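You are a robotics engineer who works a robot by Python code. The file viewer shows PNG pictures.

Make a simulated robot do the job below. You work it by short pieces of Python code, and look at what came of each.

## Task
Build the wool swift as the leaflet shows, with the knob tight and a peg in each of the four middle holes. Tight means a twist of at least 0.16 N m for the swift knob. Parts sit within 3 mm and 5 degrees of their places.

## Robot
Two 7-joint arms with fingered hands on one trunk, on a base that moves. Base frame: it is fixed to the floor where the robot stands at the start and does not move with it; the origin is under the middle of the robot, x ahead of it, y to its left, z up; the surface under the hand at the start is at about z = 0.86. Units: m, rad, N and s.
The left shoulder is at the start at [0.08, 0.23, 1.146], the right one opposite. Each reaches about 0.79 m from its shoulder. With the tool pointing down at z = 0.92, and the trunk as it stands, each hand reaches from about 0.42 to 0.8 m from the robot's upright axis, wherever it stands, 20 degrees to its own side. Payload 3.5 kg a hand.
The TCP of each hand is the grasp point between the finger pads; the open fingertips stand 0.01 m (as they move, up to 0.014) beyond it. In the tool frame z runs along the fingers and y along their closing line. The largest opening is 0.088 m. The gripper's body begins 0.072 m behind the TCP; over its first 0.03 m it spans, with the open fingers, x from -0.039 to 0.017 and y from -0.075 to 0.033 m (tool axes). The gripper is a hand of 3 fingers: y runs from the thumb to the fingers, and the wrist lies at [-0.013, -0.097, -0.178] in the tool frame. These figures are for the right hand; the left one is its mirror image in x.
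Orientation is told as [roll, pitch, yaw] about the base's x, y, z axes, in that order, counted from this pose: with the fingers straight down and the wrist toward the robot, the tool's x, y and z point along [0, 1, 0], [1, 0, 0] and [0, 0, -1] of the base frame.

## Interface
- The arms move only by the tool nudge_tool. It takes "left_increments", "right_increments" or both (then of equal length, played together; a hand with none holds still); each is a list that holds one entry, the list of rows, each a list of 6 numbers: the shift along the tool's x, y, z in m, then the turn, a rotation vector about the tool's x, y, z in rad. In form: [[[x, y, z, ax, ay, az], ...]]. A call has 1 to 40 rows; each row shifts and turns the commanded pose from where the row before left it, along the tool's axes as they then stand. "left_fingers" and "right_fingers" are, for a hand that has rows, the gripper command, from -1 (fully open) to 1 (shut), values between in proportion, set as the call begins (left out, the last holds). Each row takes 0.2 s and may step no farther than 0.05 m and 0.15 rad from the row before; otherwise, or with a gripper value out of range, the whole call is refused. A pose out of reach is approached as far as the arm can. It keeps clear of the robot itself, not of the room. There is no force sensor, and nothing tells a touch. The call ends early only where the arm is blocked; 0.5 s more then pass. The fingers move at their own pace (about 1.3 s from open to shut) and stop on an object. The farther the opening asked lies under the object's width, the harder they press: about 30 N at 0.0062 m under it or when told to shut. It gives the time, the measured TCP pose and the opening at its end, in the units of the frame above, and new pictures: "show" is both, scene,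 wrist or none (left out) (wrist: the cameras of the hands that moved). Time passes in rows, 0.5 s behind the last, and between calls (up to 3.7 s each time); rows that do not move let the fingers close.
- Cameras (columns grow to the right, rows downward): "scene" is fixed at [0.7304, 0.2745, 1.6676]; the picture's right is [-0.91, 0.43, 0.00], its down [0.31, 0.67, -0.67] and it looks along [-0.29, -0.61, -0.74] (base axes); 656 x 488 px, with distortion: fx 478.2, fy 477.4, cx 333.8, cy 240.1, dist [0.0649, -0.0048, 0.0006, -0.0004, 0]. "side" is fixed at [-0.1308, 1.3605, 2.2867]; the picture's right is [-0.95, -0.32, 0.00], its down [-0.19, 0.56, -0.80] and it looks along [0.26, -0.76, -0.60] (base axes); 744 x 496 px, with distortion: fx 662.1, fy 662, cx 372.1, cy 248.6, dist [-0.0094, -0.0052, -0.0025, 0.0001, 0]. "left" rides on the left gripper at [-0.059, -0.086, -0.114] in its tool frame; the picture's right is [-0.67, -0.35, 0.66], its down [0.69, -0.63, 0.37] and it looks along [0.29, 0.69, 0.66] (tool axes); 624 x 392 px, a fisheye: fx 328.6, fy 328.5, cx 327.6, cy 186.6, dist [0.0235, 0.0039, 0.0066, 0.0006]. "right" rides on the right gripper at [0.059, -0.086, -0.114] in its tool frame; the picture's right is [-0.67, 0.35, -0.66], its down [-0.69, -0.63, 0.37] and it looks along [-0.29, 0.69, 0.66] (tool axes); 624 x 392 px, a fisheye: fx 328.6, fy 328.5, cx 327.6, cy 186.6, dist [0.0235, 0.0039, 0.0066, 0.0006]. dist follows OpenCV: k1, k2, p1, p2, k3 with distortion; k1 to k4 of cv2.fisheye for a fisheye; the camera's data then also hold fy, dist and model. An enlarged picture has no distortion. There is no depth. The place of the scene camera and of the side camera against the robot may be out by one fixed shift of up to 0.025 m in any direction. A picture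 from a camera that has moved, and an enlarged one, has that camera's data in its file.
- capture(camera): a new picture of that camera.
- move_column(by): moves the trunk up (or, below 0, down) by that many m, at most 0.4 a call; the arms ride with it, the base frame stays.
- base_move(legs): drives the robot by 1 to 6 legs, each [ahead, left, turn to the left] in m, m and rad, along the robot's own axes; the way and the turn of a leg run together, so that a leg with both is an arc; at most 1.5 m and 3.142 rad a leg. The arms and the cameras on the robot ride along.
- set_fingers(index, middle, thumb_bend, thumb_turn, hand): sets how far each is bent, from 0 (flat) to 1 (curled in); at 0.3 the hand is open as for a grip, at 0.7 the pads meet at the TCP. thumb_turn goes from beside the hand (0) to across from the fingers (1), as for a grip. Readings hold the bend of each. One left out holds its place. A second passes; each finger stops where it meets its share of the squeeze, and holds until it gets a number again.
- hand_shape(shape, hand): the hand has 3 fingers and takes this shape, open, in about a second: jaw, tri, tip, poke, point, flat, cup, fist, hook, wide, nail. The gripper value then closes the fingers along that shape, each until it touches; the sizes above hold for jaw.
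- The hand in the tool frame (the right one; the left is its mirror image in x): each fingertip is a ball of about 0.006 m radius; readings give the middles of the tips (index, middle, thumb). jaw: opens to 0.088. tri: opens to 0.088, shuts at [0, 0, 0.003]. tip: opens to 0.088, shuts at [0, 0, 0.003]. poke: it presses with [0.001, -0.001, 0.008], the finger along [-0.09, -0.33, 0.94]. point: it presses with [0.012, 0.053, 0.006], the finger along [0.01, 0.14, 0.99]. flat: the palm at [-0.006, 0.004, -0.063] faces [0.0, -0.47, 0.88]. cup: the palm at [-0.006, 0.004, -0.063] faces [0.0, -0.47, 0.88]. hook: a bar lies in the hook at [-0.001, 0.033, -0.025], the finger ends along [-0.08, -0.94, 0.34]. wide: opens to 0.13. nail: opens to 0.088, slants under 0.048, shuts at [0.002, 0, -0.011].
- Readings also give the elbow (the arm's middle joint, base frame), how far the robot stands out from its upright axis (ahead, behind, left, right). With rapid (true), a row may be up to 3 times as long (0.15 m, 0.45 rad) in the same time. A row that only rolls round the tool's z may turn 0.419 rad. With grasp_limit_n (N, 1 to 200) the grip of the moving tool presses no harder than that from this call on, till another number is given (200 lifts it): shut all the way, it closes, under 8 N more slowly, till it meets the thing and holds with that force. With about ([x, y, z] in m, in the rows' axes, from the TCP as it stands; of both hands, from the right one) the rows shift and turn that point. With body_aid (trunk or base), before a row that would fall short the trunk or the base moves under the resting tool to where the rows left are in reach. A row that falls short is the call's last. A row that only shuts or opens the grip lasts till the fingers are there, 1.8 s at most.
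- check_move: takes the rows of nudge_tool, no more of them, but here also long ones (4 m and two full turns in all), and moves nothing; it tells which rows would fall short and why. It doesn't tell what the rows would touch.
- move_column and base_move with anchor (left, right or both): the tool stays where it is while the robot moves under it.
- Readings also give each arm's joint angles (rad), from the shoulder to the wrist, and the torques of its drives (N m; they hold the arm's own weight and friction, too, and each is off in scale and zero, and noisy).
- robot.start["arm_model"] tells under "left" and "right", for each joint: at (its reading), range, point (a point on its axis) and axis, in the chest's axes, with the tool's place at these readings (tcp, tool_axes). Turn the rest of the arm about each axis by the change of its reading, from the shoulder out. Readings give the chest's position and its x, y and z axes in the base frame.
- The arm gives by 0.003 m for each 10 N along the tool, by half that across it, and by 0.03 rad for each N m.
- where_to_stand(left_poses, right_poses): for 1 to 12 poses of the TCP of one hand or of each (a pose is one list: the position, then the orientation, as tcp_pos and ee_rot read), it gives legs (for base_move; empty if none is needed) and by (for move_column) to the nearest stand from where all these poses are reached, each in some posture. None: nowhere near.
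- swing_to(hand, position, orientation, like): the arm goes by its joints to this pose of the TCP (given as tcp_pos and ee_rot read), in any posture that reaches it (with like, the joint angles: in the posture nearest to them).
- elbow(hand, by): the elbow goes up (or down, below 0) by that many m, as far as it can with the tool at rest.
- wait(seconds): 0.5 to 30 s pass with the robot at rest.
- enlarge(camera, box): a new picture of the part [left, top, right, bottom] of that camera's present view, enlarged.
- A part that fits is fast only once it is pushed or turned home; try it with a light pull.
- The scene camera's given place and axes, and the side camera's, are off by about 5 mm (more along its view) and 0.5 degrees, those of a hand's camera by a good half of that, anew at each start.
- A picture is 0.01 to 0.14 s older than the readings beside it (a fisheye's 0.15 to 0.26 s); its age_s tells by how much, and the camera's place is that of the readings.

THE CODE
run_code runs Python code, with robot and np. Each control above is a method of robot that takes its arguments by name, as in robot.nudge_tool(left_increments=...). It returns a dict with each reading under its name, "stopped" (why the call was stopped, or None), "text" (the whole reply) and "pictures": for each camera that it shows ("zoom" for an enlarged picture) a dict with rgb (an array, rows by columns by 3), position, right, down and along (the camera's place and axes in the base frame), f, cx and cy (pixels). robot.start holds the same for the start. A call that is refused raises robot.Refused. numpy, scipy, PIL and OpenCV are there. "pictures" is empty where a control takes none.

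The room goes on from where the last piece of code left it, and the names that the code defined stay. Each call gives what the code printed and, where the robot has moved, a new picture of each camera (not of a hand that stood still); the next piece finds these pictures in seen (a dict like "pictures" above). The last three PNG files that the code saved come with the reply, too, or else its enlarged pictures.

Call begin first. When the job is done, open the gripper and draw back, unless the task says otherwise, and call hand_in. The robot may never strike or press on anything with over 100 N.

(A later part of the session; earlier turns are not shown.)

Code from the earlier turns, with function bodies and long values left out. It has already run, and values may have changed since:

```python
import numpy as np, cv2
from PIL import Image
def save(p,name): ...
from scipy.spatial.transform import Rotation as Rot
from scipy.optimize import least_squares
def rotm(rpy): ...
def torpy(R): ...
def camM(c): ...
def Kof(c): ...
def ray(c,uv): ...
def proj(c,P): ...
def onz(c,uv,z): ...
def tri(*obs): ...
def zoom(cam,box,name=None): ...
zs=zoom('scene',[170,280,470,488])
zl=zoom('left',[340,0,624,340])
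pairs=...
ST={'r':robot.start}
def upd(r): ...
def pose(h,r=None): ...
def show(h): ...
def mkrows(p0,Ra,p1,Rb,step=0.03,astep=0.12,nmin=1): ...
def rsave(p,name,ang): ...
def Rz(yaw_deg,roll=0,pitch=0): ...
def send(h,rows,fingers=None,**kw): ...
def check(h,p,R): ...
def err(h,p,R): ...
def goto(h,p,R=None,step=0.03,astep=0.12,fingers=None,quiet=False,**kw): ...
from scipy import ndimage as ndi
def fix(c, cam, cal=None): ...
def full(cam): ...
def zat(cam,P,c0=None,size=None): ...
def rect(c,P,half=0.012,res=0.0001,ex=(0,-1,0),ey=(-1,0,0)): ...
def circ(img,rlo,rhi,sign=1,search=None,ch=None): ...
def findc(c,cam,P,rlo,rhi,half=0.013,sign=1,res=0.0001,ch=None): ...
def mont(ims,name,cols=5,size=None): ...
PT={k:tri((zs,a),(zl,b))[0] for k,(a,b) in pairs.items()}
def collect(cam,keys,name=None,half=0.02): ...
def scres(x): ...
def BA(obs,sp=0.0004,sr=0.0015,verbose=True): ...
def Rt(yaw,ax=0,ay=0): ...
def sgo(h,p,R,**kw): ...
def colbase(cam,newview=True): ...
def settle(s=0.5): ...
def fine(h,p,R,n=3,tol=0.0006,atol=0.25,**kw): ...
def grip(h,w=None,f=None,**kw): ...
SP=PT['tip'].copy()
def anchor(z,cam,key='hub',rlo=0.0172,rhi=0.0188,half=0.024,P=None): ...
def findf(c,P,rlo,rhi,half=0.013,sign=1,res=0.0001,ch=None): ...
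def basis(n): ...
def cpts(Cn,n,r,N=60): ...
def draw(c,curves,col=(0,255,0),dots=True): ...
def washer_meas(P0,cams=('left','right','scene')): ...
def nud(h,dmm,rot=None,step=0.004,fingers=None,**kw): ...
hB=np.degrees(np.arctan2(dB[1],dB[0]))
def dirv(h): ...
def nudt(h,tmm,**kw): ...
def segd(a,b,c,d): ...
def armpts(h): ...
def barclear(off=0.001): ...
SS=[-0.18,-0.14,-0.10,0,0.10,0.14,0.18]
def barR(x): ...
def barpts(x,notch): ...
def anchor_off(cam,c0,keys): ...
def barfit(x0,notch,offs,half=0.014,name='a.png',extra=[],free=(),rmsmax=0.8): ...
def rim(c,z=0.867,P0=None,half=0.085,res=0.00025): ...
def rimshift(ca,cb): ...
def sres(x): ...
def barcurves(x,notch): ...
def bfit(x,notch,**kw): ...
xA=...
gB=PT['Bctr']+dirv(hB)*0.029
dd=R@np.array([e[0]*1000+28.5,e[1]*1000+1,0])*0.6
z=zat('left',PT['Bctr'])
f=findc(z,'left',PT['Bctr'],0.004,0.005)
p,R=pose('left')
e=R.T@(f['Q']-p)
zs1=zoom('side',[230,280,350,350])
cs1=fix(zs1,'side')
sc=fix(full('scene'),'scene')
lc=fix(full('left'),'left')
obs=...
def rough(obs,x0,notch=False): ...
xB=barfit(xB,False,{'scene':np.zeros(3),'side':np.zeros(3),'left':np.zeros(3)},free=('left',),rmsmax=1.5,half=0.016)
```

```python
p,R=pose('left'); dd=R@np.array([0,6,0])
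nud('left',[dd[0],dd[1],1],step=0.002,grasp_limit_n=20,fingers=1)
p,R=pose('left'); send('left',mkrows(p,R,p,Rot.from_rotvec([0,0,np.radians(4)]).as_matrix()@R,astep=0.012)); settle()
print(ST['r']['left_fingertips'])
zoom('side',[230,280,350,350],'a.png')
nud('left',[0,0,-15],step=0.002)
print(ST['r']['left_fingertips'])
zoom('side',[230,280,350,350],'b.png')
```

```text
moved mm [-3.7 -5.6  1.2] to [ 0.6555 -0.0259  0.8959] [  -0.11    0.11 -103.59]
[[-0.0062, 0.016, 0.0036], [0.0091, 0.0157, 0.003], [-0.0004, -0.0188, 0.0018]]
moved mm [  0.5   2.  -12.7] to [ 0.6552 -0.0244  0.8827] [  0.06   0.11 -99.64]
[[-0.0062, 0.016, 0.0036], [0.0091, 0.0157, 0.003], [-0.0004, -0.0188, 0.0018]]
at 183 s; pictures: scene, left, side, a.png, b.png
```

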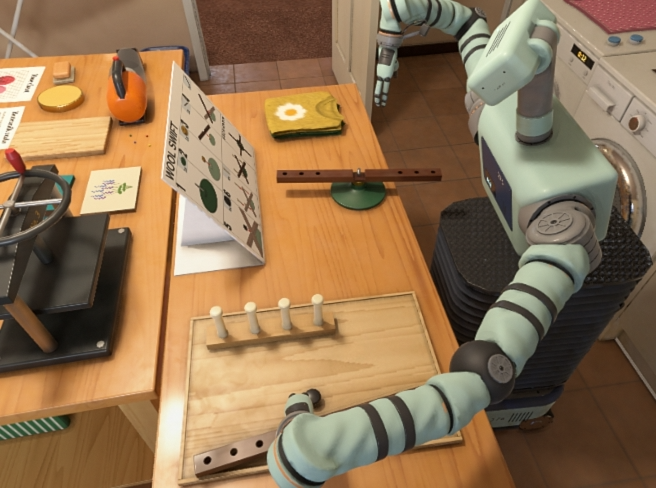

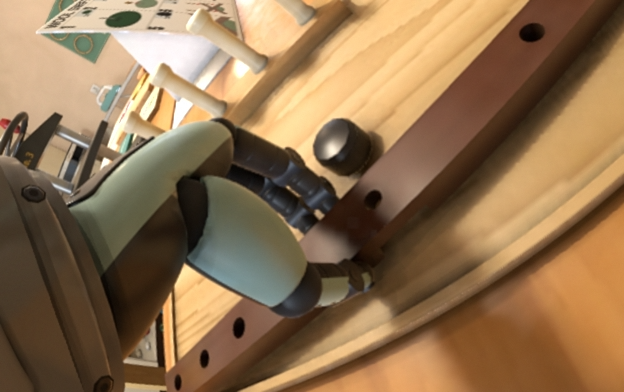

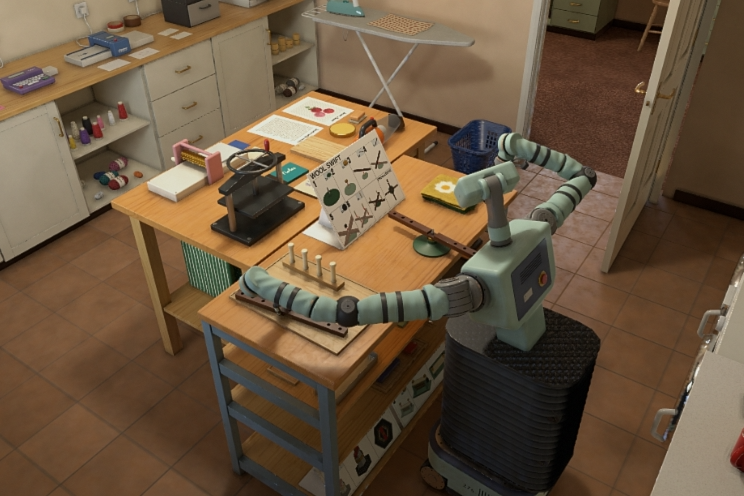

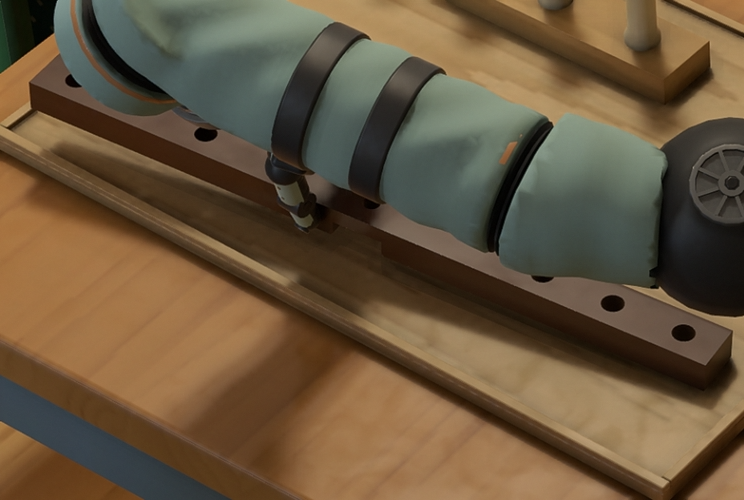

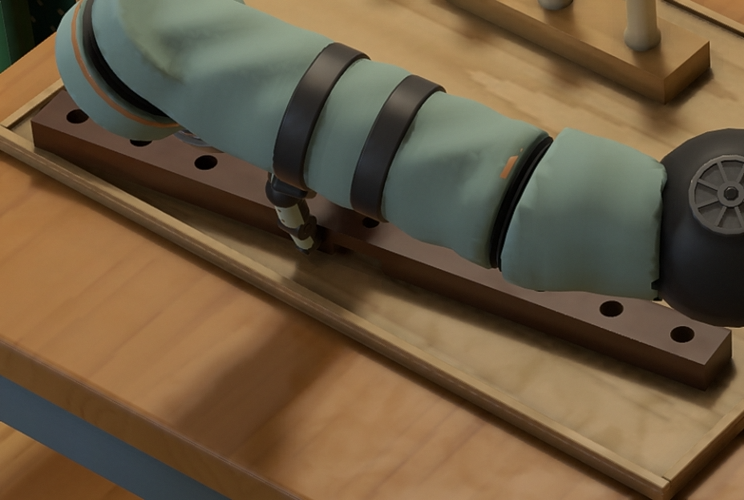

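```python
nud('left',[0,0,-2],step=0.002)
grip('left',0.040)
nud('left',[0,0,25],step=0.006)
xB=np.r_[0.627,-0.019,0.886,np.radians(-8),0,0]
zs1=zoom('side',[230,280,350,350]); cs1=fix(zs1,'side'); sc=fix(full('scene'),'scene')
xB=rough([(cs1,(682,334),0),(cs1,(611,308),1),(cs1,(206,162),4),(cs1,(77,116),6),(sc,(207,460),6),(sc,(233,452),5),(sc,(259,444),4)],xB)
xB=barfit(xB,False,{'scene':np.zeros(3),'side':np.zeros(3),'left':np.zeros(3)},free=('left',),rmsmax=1.5,half=0.016)
KN=tri((fix(zs,'scene'),pairs['knob'][0]),(fix(zl,'left'),pairs['knob'][1]))[0]; print(KN, barR(xB).T@(KN-xB[:3]))
```

```text
moved mm [-0.1 -0.2 -0.6] to [ 0.6551 -0.0246  0.8821] [  0.11   0.23 -99.64]
open 0.0398 bend [0.52, 0.51, 0.53, 1.0] tips [[-0.0051, 0.027, 0.0029], [0.009, 0.0265, 0.0041], [0.0005, -0.0274, 0.0012]]
moved mm [ 0.   1.3 22.7] to [ 0.6565 -0.025   0.9026] [  0.11   0.23 -99.64]
[ 0.6295 -0.0217  0.8871] [-7.5866 -0.4568  0.    ]
res [('s', 4, 0.02), ('s', 5, 0.05), ('s', 6, 0.1), ('s', 0, 0.05), ('s', 1, 0.05), ('s', 2, 0.02), ('s', 3, 0.01), ('s', 4, 0.03), ('s', 6, 0.07), ('l', 1, 0.08), ('l', 2, 0.06), ('l', 4, 0.11), ('l', 5, 0.02), ('l', 6, 0.13)] [0.51 0.28 0.5 ]
top centre [ 0.6289 -0.0213  0.888 ] yaw,pitch,roll [-7.73 -0.25  0.  ] hole mouth rel tip mm [326.9  508.2  -55.24]
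[ 0.6214 -0.0734  0.882 ] [-0.0005 -0.0527 -0.006 ]
at 187 s; pictures: scene, left, side, a.png
```

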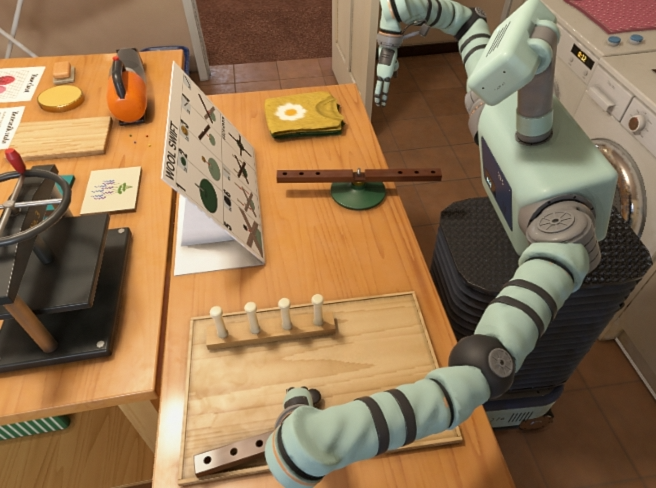

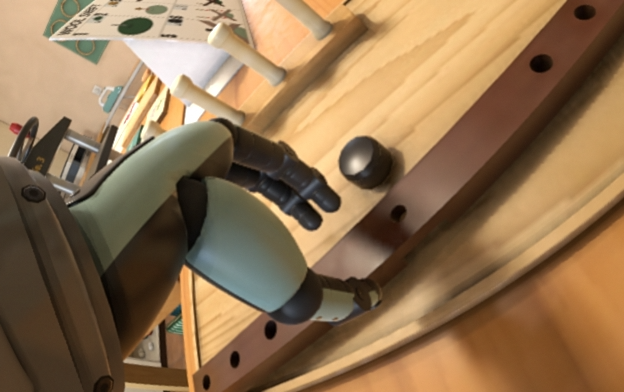

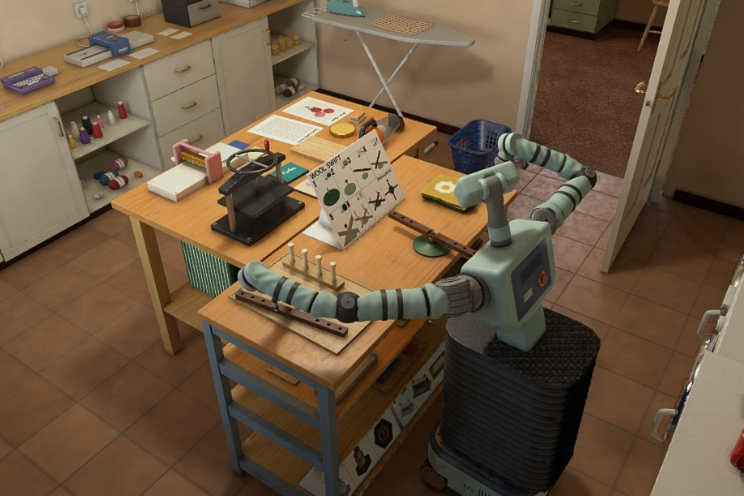

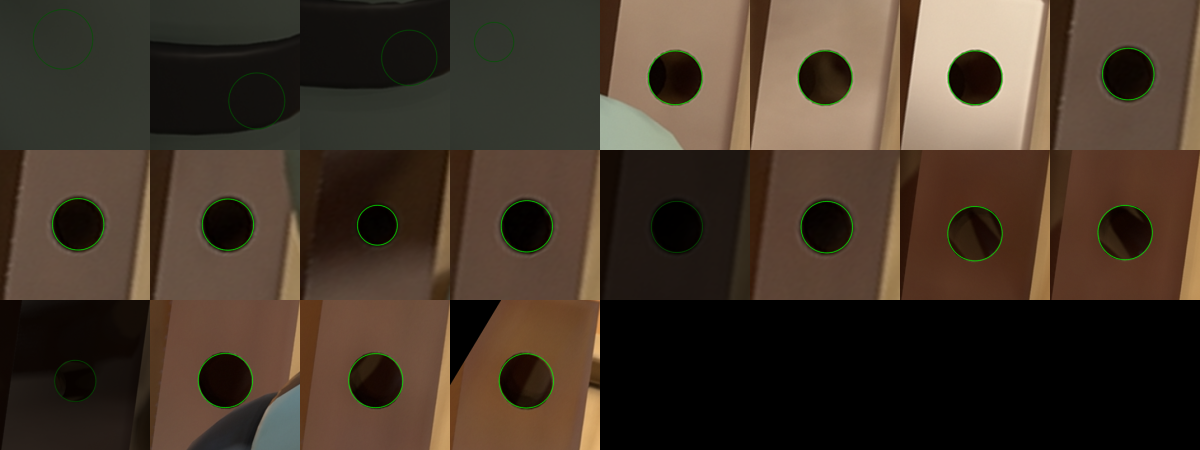

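```python
Pp=barpts(xB,False)
mont([draw(fix(zat('side',Pp[6],size=35),'side'),barcurves(xB,False)),draw(fix(zat('side',Pp[0],size=35),'side'),barcurves(xB,False)),zat('scene',Pp[6],size=60)['rgb'],draw(fix(zat('left',Pp[3],size=150),'left'),barcurves(xB,False))],'a.png',2)
```

```text
at 187 s; pictures: a.png
```

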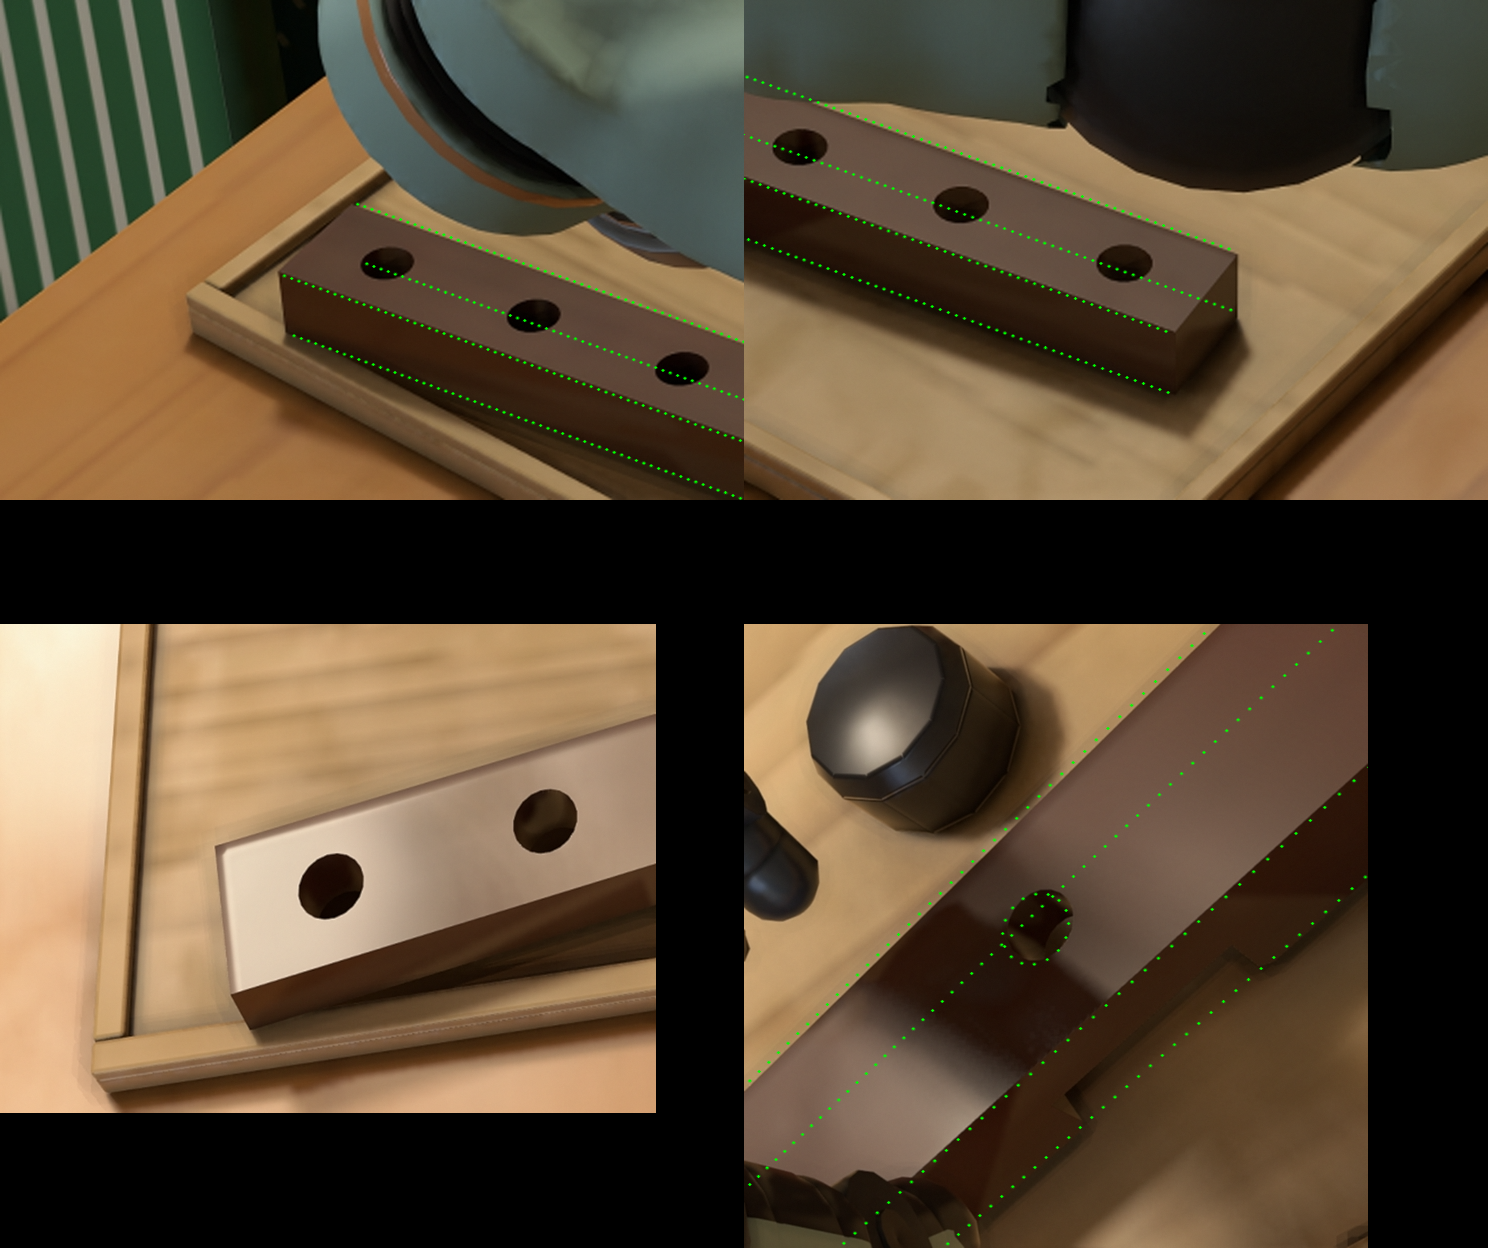

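```python
def rollfit(x,cam,srange=(-0.05,-0.022),off=np.zeros(3),name='b.png',size=170):
    R=barR(x); Pm=x[:3]+R[:,0]*np.mean(srange); z=zat(cam,Pm,size=size); c=fix(z,cam); c['position']=c['position']+off
    hl=(srange[1]-srange[0])/2; res=0.0001; half=0.034
    im=rect(c,Pm,half,res,ex=R[:,0],ey=R[:,1]).astype(float); n=im.shape[0]; c0=(n-1)//2; k=int(hl/res)
    prof=np.log(im[:,c0-k:c0+k].mean(1)+10); g=np.linalg.norm(ndi.gaussian_filter1d(prof,1.2,axis=0,order=1),axis=1); v=(np.arange(n)-c0)*res
    cl=R.T@(c['position']-Pm); sg=np.sign(cl[1])
    def pv(y,zz): return cl[1]+(y-cl[1])*cl[2]/(cl[2]-zz)
    E=[(0.014*sg,0),(-0.014*sg,0),(0.014*sg,-0.018)]; meas=[]
    for y,zz in E:
        m=abs(v-pv(y,zz))<0.0028; meas.append(v[m][g[m].argmax()])
    def rs(q):
        cs,sn=np.cos(q[0]),np.sin(q[0]); return [(pv(q[1]+y*cs-zz*sn,y*sn+zz*cs)-m)/0.0001*w for (y,zz),m,w in zip(E,meas,(1,1,0.4))]
    s=least_squares(rs,[0,0],x_scale=[0.01,0.001]); vis=im.astype(np.uint8)
    for m in meas: cv2.line(vis,(c0-k,int(round(m/res+c0))),(c0+k,int(round(m/res+c0))),(0,255,0),1)
    Image.fromarray(vis).save(name); print('roll',np.degrees(x[5]+s.x[0]).round(2),'dy',(s.x[1]*1000).round(2),s.fun.round(1)); y=x.copy(); y[5]+=s.x[0]; return y
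xB=rollfit(xB,'left'); xB=rollfit(xB,'left')
```

```text
roll 3.57 dy 0.14 [ 0.2  1.4 -4.5]
roll 3.63 dy 0.13 [ 0.2  1.4 -4.5]
at 187 s; pictures: b.png
```

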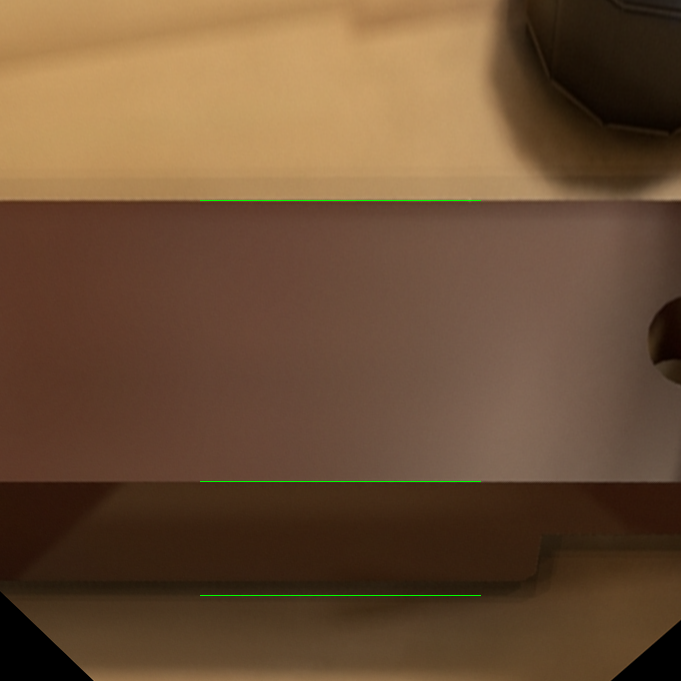

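```python
xB[5]=np.radians(3.2)
Rb=barR(xB); RB=Rb@np.diag([1,-1,-1.]); gB=xB[:3]-Rb[:,0]*0.001
grip('left',0.036)
fine('left',gB+Rb[:,2]*0.016,RB,step=0.008,n=2,tol=0.001); settle()
def holeintool(Pp,lo=0.004,hi=0.005):
    z=zat('left',Pp); f=findc(z,'left',Pp,lo,hi); p,R=pose('left'); e=R.T@(f['Q']-p); print('r',round(f['r'],5),'rms',round(f['rms'],2),'in tool mm',(e*1000).round(2)); return e,f
e,f=holeintool(xB[:3])
nudt('left',[(e[0]*1000-1)*.6,(e[1]*1000+0.5)*.6,e[2]*1000+0.8],step=0.003)
e,f=holeintool(xB[:3]); print(ST['r']['left_fingertips'])
zoom('left',[240,130,440,330],'a.png'); save(zat('side',gB,size=40),'b.png')
```

```text
open 0.0348 bend [0.55, 0.54, 0.55, 1.0] tips [[-0.0044, 0.0231, 0.0026], [0.0086, 0.0227, 0.0028], [-0.0001, -0.0218, 0.0023]]
err mm,deg [-0.06  0.01  0.12] [ 0.12 -0.06 -0.03]
left t 190.1 pos [ 0.6277 -0.022   0.9041] rpy [  0.29   3.32 -97.75] open 0.0351 q [ 1.23  1.32 -0.52  1.    2.66 -2.14 -0.61] elb [0.372 0.102 1.02 ]
r 0.00448 rms 0.56 in tool mm [ 1.8   1.37 16.04]
moved mm [  0.7  -2.1 -17.3] to [ 0.6285 -0.0241  0.8868] [  0.29   3.32 -97.75]
r 0.00447 rms 0.72 in tool mm [-0.07 -1.38 -1.13]
[[-0.0045, 0.024, 0.0029], [0.0094, 0.0238, 0.0032], [0.0, -0.025, 0.0023]]
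at 193 s; pictures: scene, left, side, a.png, b.png
```

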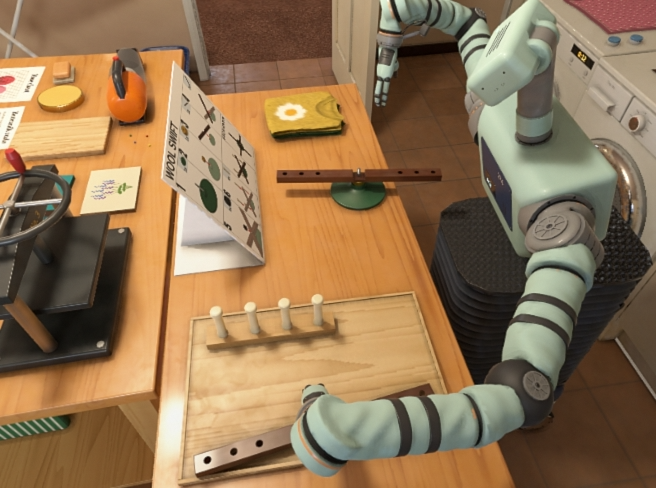

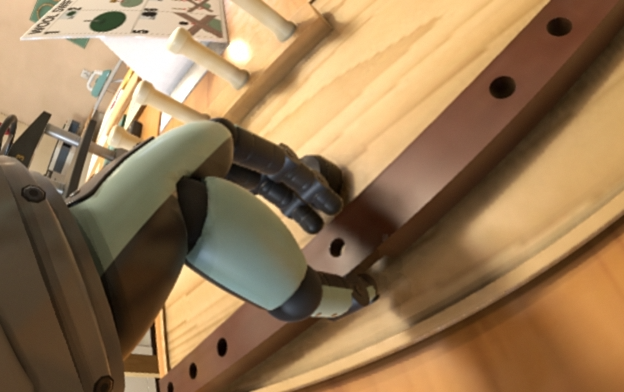

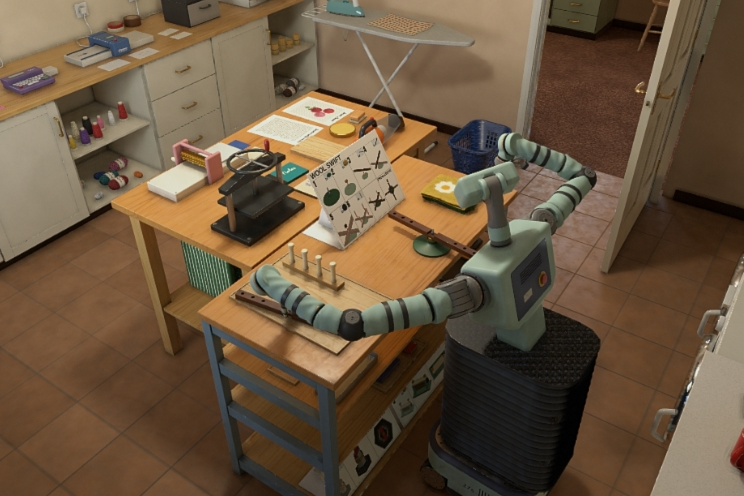

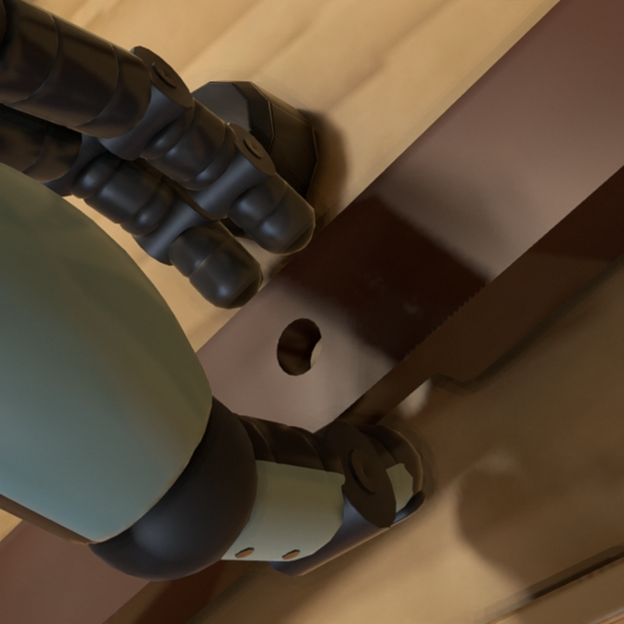

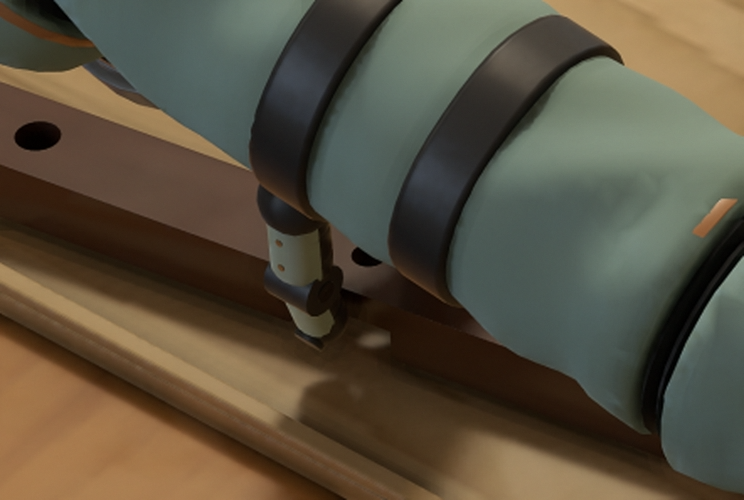

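```python
grip('left',f=1,grasp_limit_n=17); settle(); print(ST['r']['left_fingertips'])
nud('left',[0,0,20],step=0.003); print(ST['r']['left_fingertips'])
p,R=pose('left'); goto('left',p+[-0.005,0,0.015],Rz(-97.7),step=0.004,astep=0.015); settle()
def barguess():
    p,R=pose('left'); e=Rot.from_matrix(R@np.diag([1,-1,-1.])).as_euler('ZYX'); return np.r_[p+R@[0.0005,0,-0.0005],e]
xB=barfit(barguess(),False,{'scene':np.zeros(3),'side':np.zeros(3),'left':np.zeros(3)},free=('left',),rmsmax=1.5,half=0.02)
def rollfit(x,cam,srange=(-0.05,-0.022),off=np.zeros(3),name='b.png',size=170):
    R=barR(x); Pm=x[:3]+R[:,0]*np.mean(srange); z=zat(cam,Pm,size=size); c=fix(z,cam); c['position']=c['position']+off
    hl=(srange[1]-srange[0])/2; res=0.0001; half=0.034
    im=rect(c,Pm,half,res,ex=R[:,0],ey=R[:,1]).astype(float); n=im.shape[0]; c0=(n-1)//2; k=int(hl/res)
    prof=np.log(im[:,c0-k:c0+k].mean(1)+10); g=np.linalg.norm(ndi.gaussian_filter1d(prof,1.2,axis=0,order=1),axis=1); v=(np.arange(n)-c0)*res
    cl=R.T@(c['position']-Pm); sg=np.sign(cl[1])
    def pv(y,zz): return cl[1]+(y-cl[1])*cl[2]/(cl[2]-zz)
    E=[(0.014*sg,0),(-0.014*sg,0),(0.014*sg,-0.018)]; meas=[]
    for y,zz in E:
        m=abs(v-pv(y,zz))<0.0028; meas.append(v[m][g[m].argmax()])
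    def rs(q):
        cs,sn=np.cos(q[0]),np.sin(q[0]); return [(pv(q[1]+y*cs-zz*sn,y*sn+zz*cs)-m)/0.0001*w for (y,zz),m,w in zip(E,meas,(1,1,1))]
    s=least_squares(rs,[0,0],x_scale=[0.01,0.001],loss='cauchy',f_scale=1.5); vis=np.ascontiguousarray(im.astype(np.uint8))
    for m in meas: cv2.line(vis,(c0-k,int(round(m/res+c0))),(c0+k,int(round(m/res+c0))),(0,255,0),1)
    Image.fromarray(vis).save(name); print('roll',np.degrees(x[5]+s.x[0]).round(2),'dy',(s.x[1]*1000).round(2),s.fun.round(1)); y=x.copy(); y[5]+=s.x[0]; return y
xB=rollfit(xB,'left',(-0.06,-0.03))
```

```text
open 0.0247 bend [0.61, 0.6, 0.57, 1.0] tips [[-0.0055, 0.0162, 0.0034], [0.0092, 0.0168, 0.003], [-0.0006, -0.019, 0.0026]]
[[-0.006, 0.0157, 0.0028], [0.0087, 0.0163, 0.0027], [-0.0006, -0.019, 0.0026]]
moved mm [-1.   0.9 20. ] to [ 0.6272 -0.0225  0.9069] [  0.29   3.32 -97.75]
[[-0.0055, 0.0164, 0.0029], [0.0086, 0.0171, 0.0034], [-0.001, -0.0189, 0.0016]]
err mm,deg [ 1.7  0.4 -1. ] [-0.23  0.03 -0.1 ]
left t 197.5 pos [ 0.6239 -0.0221  0.9209] rpy [  0.    -0.23 -97.8 ] open 0.0208 q [ 1.25  1.33 -0.52  0.98  2.74 -2.18 -0.58] elb [0.372 0.102 1.026]
res [('s', 4, 0.07), ('s', 5, 0.08), ('s', 6, 0.06), ('s', 6, 0.1), ('l', 1, 0.03), ('l', 2, 0.04), ('l', 4, 0.04), ('l', 5, 0.03)] [ 0.93  1.56 -0.1 ]
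top centre [ 0.6244 -0.0213  0.9215] yaw,pitch,roll [-9.24  0.65 -0.23] hole mouth rel tip mm [322.22 508.21 -21.79]
roll 1.84 dy -1.78 [-0.  -0.3  0.4]
at 198 s; pictures: scene, left, side, a.png, b.png
```

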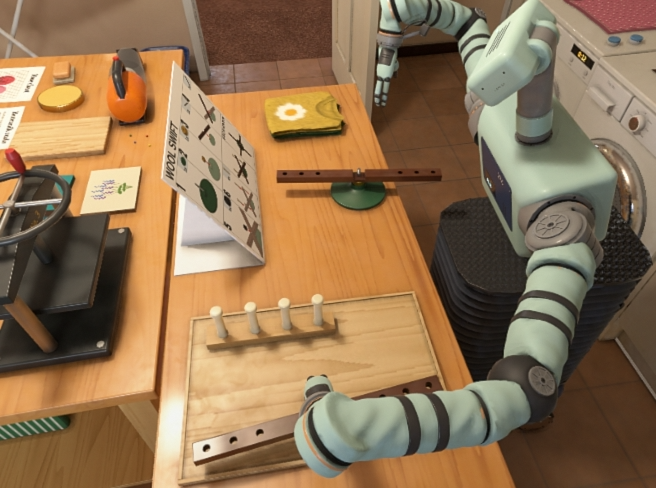

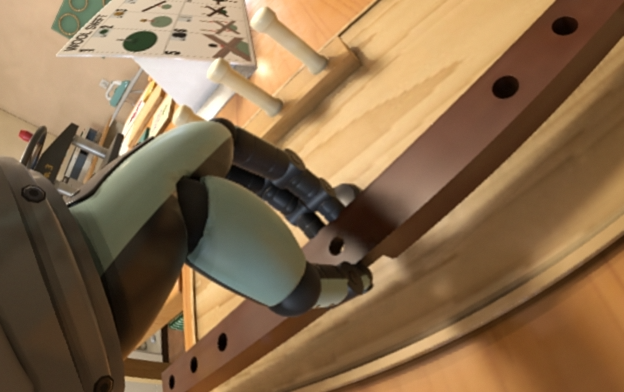

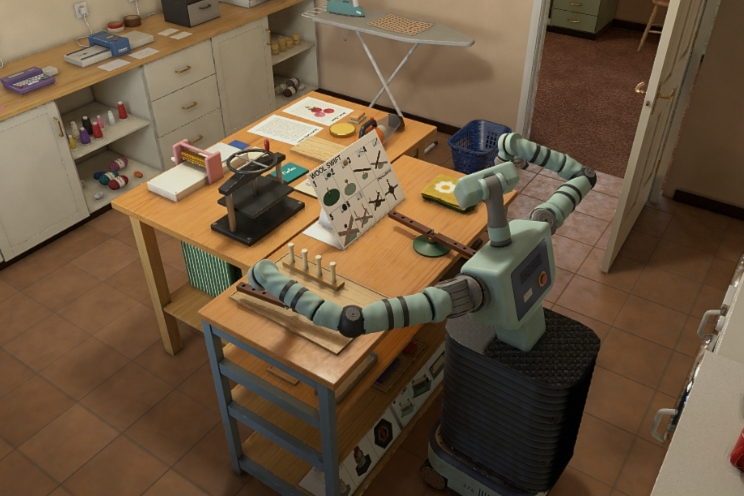

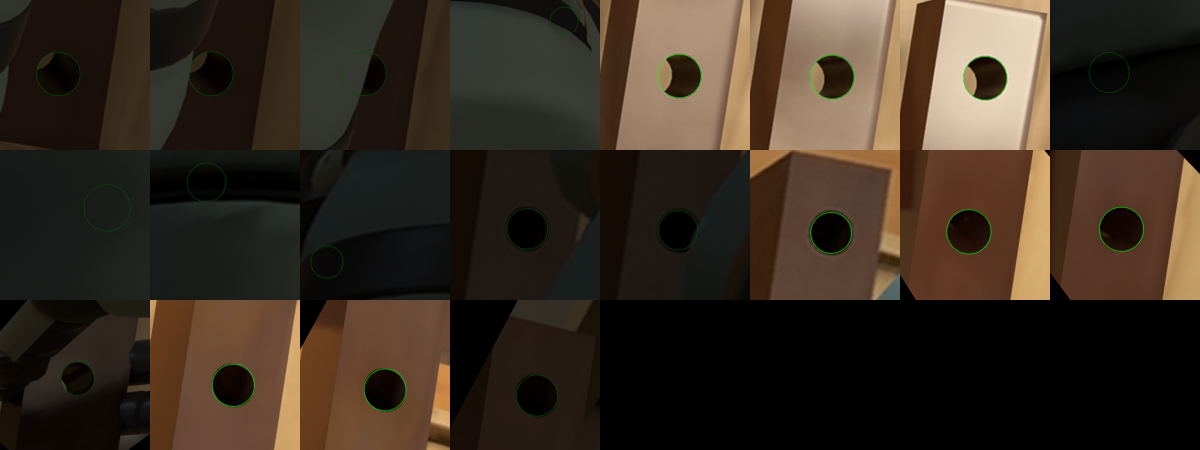

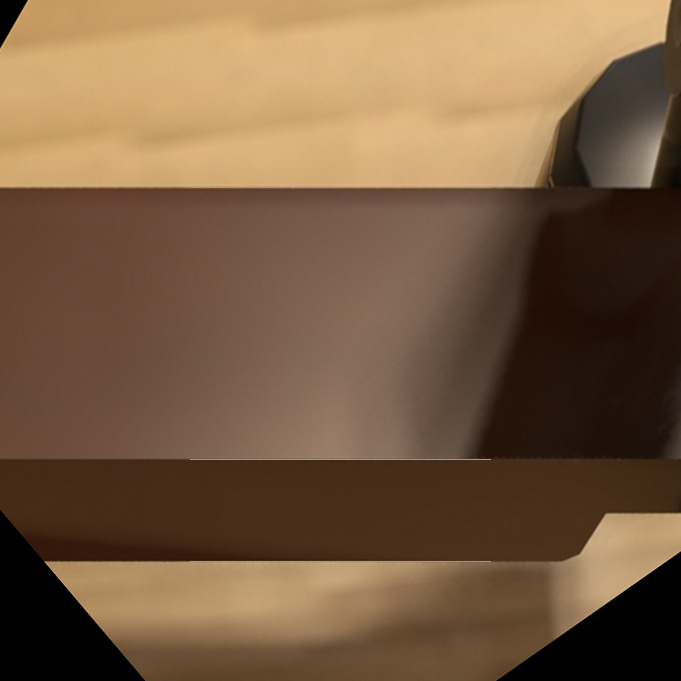

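```python
sgo('left',[0.61,-0.03,0.96],Rz(-95),step=0.012,astep=0.03); barclear()
sgo('left',[0.57,-0.09,1.005],Rz(-88),step=0.012,astep=0.03); barclear()
sgo('left',[0.50,-0.24,1.005],Rz(-72),step=0.015,astep=0.03); barclear()
sgo('left',[0.40,-0.39,1.0],Rz(-50),step=0.015,astep=0.03); barclear()
sgo('left',[0.33,-0.48,0.995],Rz(-30),step=0.012,astep=0.03); barclear()
```

```text
err mm,deg [-0.4 -2.5  2.3] [ 0.05 -0.12  0.  ]
left t 199.2 pos [ 0.6096 -0.0325  0.9623] rpy [  0.11   0.06 -95.  ] open 0.0215 q [ 1.28  1.4  -0.52  1.09  2.78 -2.16 -0.45] elb [0.363 0.112 1.045]
  ends [ 0.411 -0.015  0.962] [ 0.81  -0.05   0.963] upper 0.154 fore 0.155 chest 0.492
err mm,deg [ 1.1  1.8 -3. ] [ 0.04  0.4  -0.29]
left t 201.0 pos [ 0.5711 -0.0882  1.002 ] rpy [ -0.4    0.06 -88.29] open 0.0214 q [ 1.28  1.49 -0.5   1.42  2.72 -1.94 -0.2 ] elb [0.348 0.128 1.061]
  ends [ 0.372 -0.094  1.003] [ 0.772 -0.082  1.001] upper 0.186 fore 0.196 chest 0.419
err mm,deg [-2.3 -1.9  0.4] [0.16 0.05 0.09]
left t 203.8 pos [ 0.4977 -0.2419  1.0054] rpy [  0.     0.17 -71.91] open 0.0213 q [ 1.45  1.38 -0.61  1.92  2.26 -1.58  0.48] elb [0.373 0.097 1.066]
  ends [ 0.309 -0.304  1.005] [ 0.689 -0.179  1.005] upper 0.292 fore 0.203 chest 0.31
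err mm,deg [0.8 0.1 1.5] [-0.16  0.01  0.1 ]
left t 207.0 pos [ 0.4008 -0.3899  1.0015] rpy [ -0.11  -0.11 -49.9 ] open 0.0213 q [ 1.92  1.   -1.01  2.12  1.91 -1.72  1.58] elb [ 0.422 -0.034  1.116]
  ends [ 0.249 -0.518  1.002] [ 0.555 -0.26   1.001] upper 0.287 fore 0.203 chest 0.341
err mm,deg [ 2.1  1.1 -2. ] [ 0.09 -0.19  0.03]
left t 210.6 pos [ 0.3321 -0.4789  0.993 ] rpy [  0.17  -0.11 -29.97] open 0.0211 q [ 2.26  0.61 -1.29  1.96  1.98 -1.89  2.27] elb [ 0.392 -0.167  1.177]
  ends [ 0.233 -0.651  0.992] [ 0.432 -0.305  0.994] upper 0.233 fore 0.203 chest 0.385
at 211 s; pictures: scene, left, side
```

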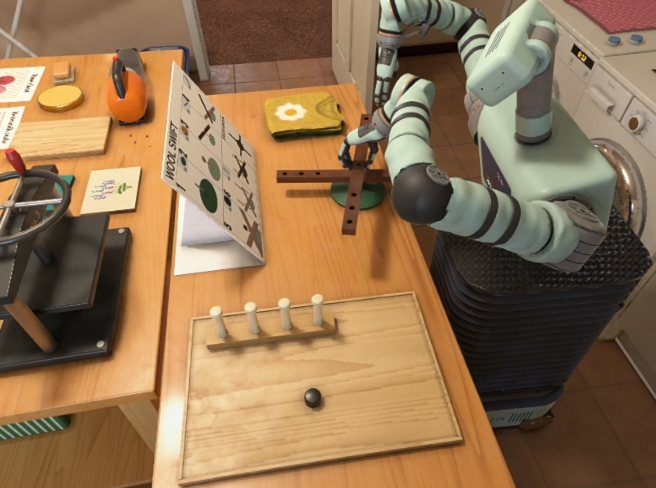

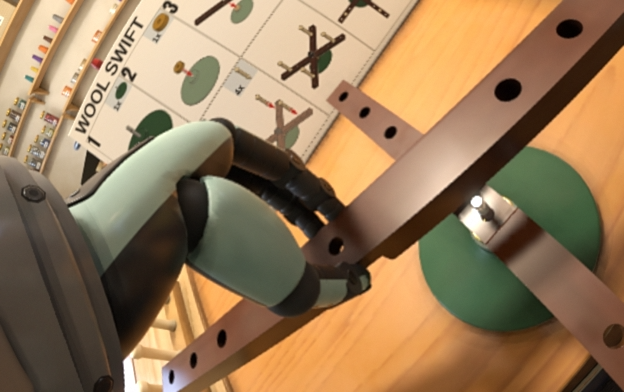

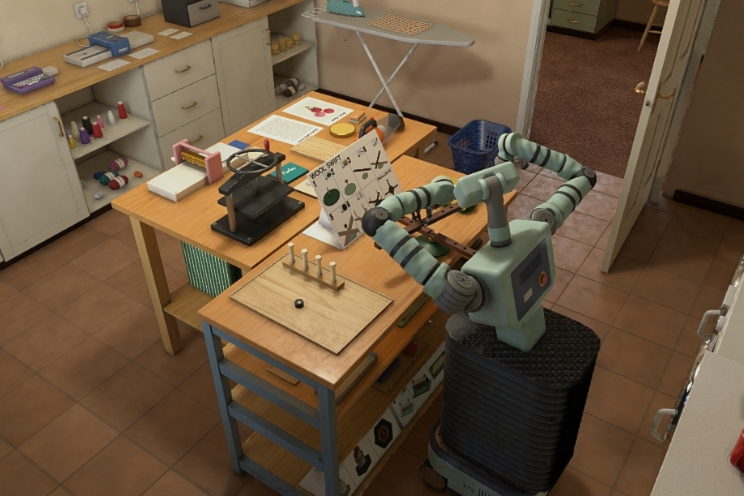

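```python
sgo('left',[SP[0],SP[1],0.985],Rz(-22.5),step=0.008,astep=0.02); barclear()
sgo('left',[SP[0],SP[1],0.96],Rz(-22.5),step=0.006,astep=0.02); settle()
def holeobs(x,notch,cam,c0,off=np.zeros(3),half=0.014,skipc=False,ims=None,rmsmax=1.2):
    out=[]
    for i,Pp in enumerate(barpts(x,notch)):
        if skipc and i==3: continue
        z=zat(cam,Pp,c0)
        if z is None: continue
        c=fix(z,cam); c['position']=c['position']+off
        lo,hi=(0.004,0.005) if SS[i]==0 else (0.0053,0.0064)
        f=findf(c,Pp,lo,hi,half=half,res=0.00012)
        ok=f['score']>0.22 and f['rms']<rmsmax and lo<f['r']<hi
        if ims is not None: ims.append(f['vis'] if ok else f['vis']//3)
        if ok: out.append((cam,i)+ray(c,f['uv']))
    return out
def crossfit(xA,xB,cams=('scene','side','left','right'),name='a.png',half=0.014,skipc=False,verbose=True):
    ims=[];oa=[];ob=[]
    for cam in cams:
        c0=full(cam); oa+=holeobs(xA,True,cam,c0,half=half,skipc=True,ims=ims); ob+=holeobs(xB,False,cam,c0,half=half,skipc=skipc,ims=ims)
    if name: mont(ims,name,12,110)
    free=[c for c in cams if c in('left','right')]; cp={c:[o[2] for o in oa+ob if o[0]==c] for c in free}
    def geo(x):
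        out=[]
        for obs,Pp in((oa,barpts(x[:6],True)),(ob,barpts(x[6:12],False))):
            for cam,i,o,d_ in obs:
                if cam in free:
                    k=12+6*free.index(cam); o=o+x[k:k+3]; d_=d_+np.cross(x[k+3:k+6],d_)
                out.append(np.cross(Pp[i]-o,d_))
        return np.array(out)
    def res(x): return np.r_[geo(x).ravel()/0.00015,(x[5]-xA[5])/0.01,(x[11]-xB[5])/0.01,(x[:3]-xA[:3])/0.001,(x[8]-xB[2])/0.005,x[12:]/np.tile([0.001]*3+[0.002]*3,len(free))]
    s=least_squares(res,np.r_[xA,xB,np.zeros(6*len(free))],loss='soft_l1',x_scale=0.001); x=s.x
    if verbose: print('res',[(o[0][:2],o[1],round(float(np.linalg.norm(g))*1000,2)) for o,g in zip(oa+ob,geo(x))],(x[12:]*1000).round(1))
    a,b=x[:6],x[6:12]; m=b[:3]+barR(b)@[0,0,-0.009]
    print('A',((a[:3]-SP)*1000).round(2),np.degrees(a[3:]).round(2),' B top',((b[:3]-SP)*1000).round(2),np.degrees(b[3:]).round(2),'mouth',((m-SP)*1000).round(2),'angle',np.degrees(b[3]-a[3]).round(2))
    return a,b
xA[5]=0
xB=barguess(); xB[3]-=np.radians(1.4)
xA,xB=crossfit(xA,xB,half=0.018)
xB=rollfit(xB,'left',(-0.06,-0.03))
```

```text
err mm,deg [-3.07  1.98 -0.6 ] [ 0.17  0.11 -0.25]
left t 212.8 pos [ 0.299  -0.5275  0.9844] rpy [  0.11   0.17 -22.75] open 0.0206 q [ 2.38  0.4  -1.37  1.77  2.04 -1.9   2.43] elb [ 0.351 -0.227  1.193]
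  ends [ 0.222 -0.711  0.984] [ 0.377 -0.342  0.985] upper 0.237 fore 0.203 chest 0.37
err mm,deg [ 1.13 -0.02  2.3 ] [0.24 0.27 0.21]
left t 214.1 pos [ 0.3032 -0.5295  0.9623] rpy [  0.11   0.34 -22.29] open 0.021 q [ 2.34  0.38 -1.4   1.78  1.99 -1.87  2.45] elb [ 0.357 -0.235  1.181]
res [('sc', 4, 0.08), ('sc', 5, 0.08), ('sc', 6, 0.01), ('si', 1, 0.06), ('si', 2, 0.03), ('le', 4, 0.06), ('le', 5, 0.01), ('le', 6, 0.06), ('ri', 4, 0.09), ('ri', 5, 0.0), ('ri', 6, 0.07), ('sc', 3, 0.03), ('sc', 4, 0.06), ('sc', 5, 0.07), ('sc', 6, 0.1), ('le', 1, 0.01), ('le', 2, 0.02), ('le', 3, 0.01)] [ 0.1  0.1 -0.   0.1  0.1 -0.6  0.4  0.7  0.8  1.4 -0.5  0.5]
A [  0.02   1.07 -12.45] [-23.83   0.1    0.  ]  B top [ 1.5   0.14 27.95] [67.35  0.84  0.34] mouth [ 1.4   0.04 18.96] angle 91.18
roll 3.37 dy -0.01 [-0.1 -0.4  0.6]
at 215 s; pictures: scene, left, side, a.png, b.png
```

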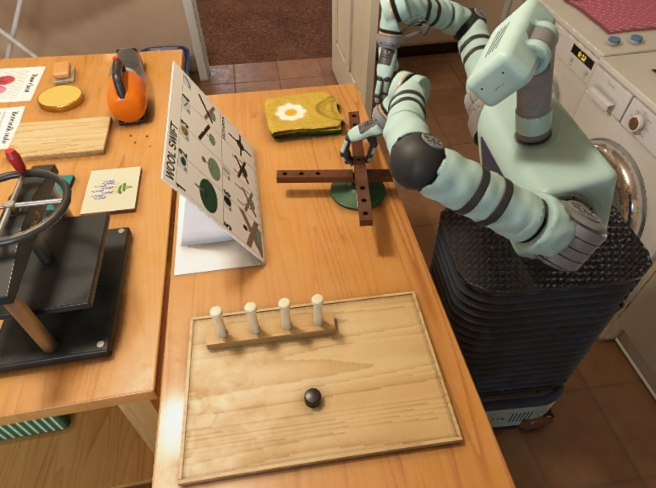

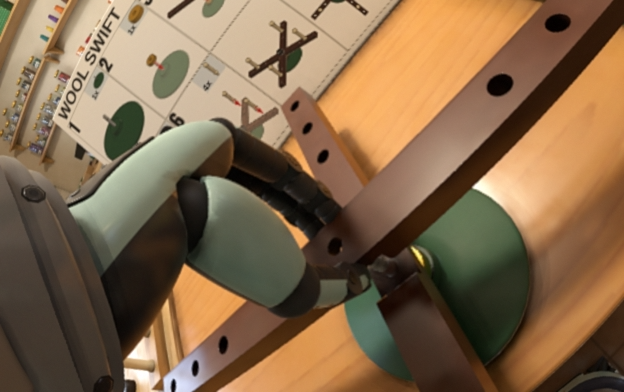

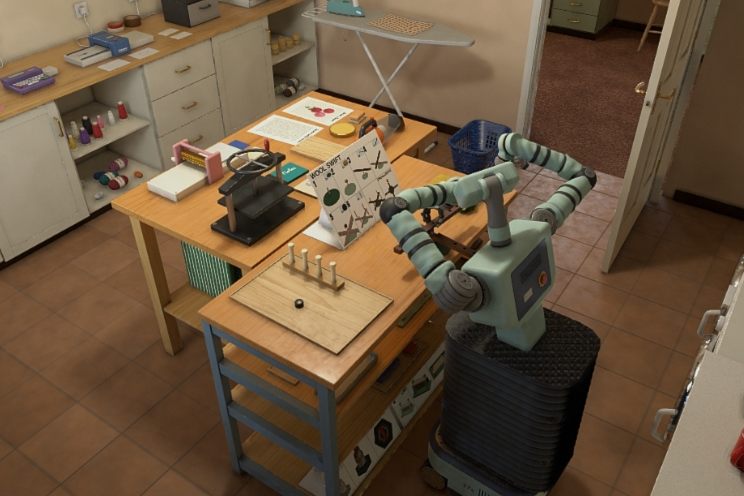

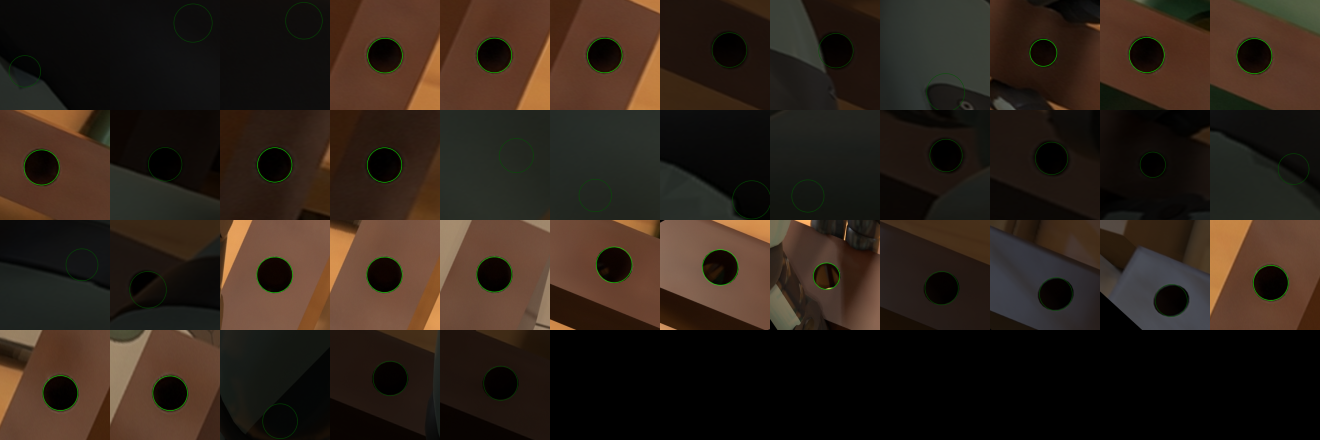

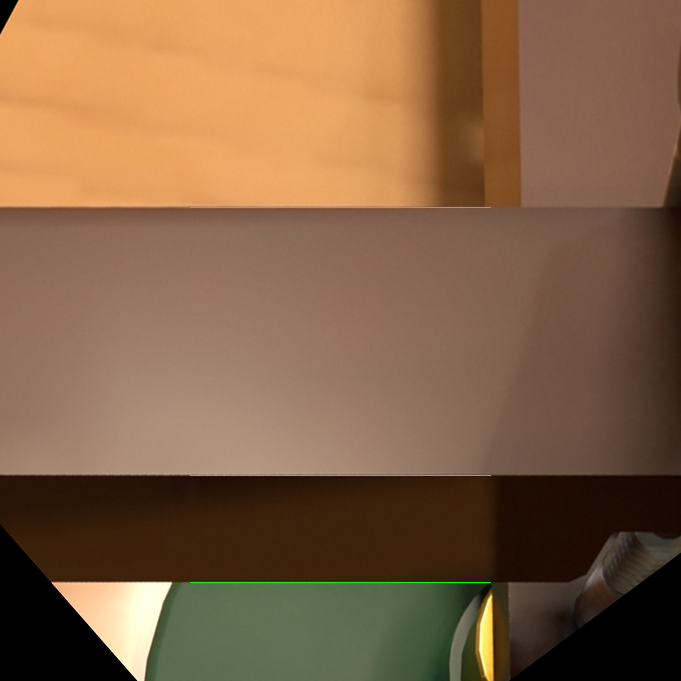

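```python
def barcorr(xA,xB,zt,gain=1.0,rot=True,xy=None):
    Rb=barR(xB); Rd=barR(np.r_[0,0,0,xA[3]+np.pi/2,0,0]); D=Rd@Rb.T if rot else np.eye(3)
    p,R=pose('left'); m=xB[:3]+Rb@[0,0,-0.009]; m2=p+D@(m-p); tgt=np.r_[SP[:2] if xy is None else xy,SP[2]+zt]; dd=(tgt-m2)*1000; dd[:2]*=gain
    print('cmd',dd.round(2),np.degrees(Rot.from_matrix(D).as_rotvec()).round(2))
    nud('left',dd,rot=np.degrees(Rot.from_matrix(D).as_rotvec()),step=0.002)
    e=Rot.from_matrix(D@Rb).as_euler('ZYX'); return np.r_[p+D@(xB[:3]-p)+dd/1000,e]
xB=barcorr(xA,xB,0.008)
xA,xB=crossfit(xA,xB,verbose=False)
xB=rollfit(xB,'left',(-0.06,-0.03))
```

```text
cmd [ -1.52  -0.13 -10.98] [-0.56 -3.43 -1.15]
moved mm [ -2.1  -1.4 -12.4] to [ 0.301  -0.5309  0.95  ] [  0.63  -3.21 -23.26]
A [  0.07   1.09 -12.41] [-23.81   0.07   0.  ]  B top [ 0.71 -0.43 16.72] [66.06  0.68  0.  ] mouth [ 0.66 -0.53  7.72] angle 89.87
roll -0.35 dy -0.77 [-0.1 -0.6  1.1]
at 217 s; pictures: scene, left, side, a.png, b.png
```

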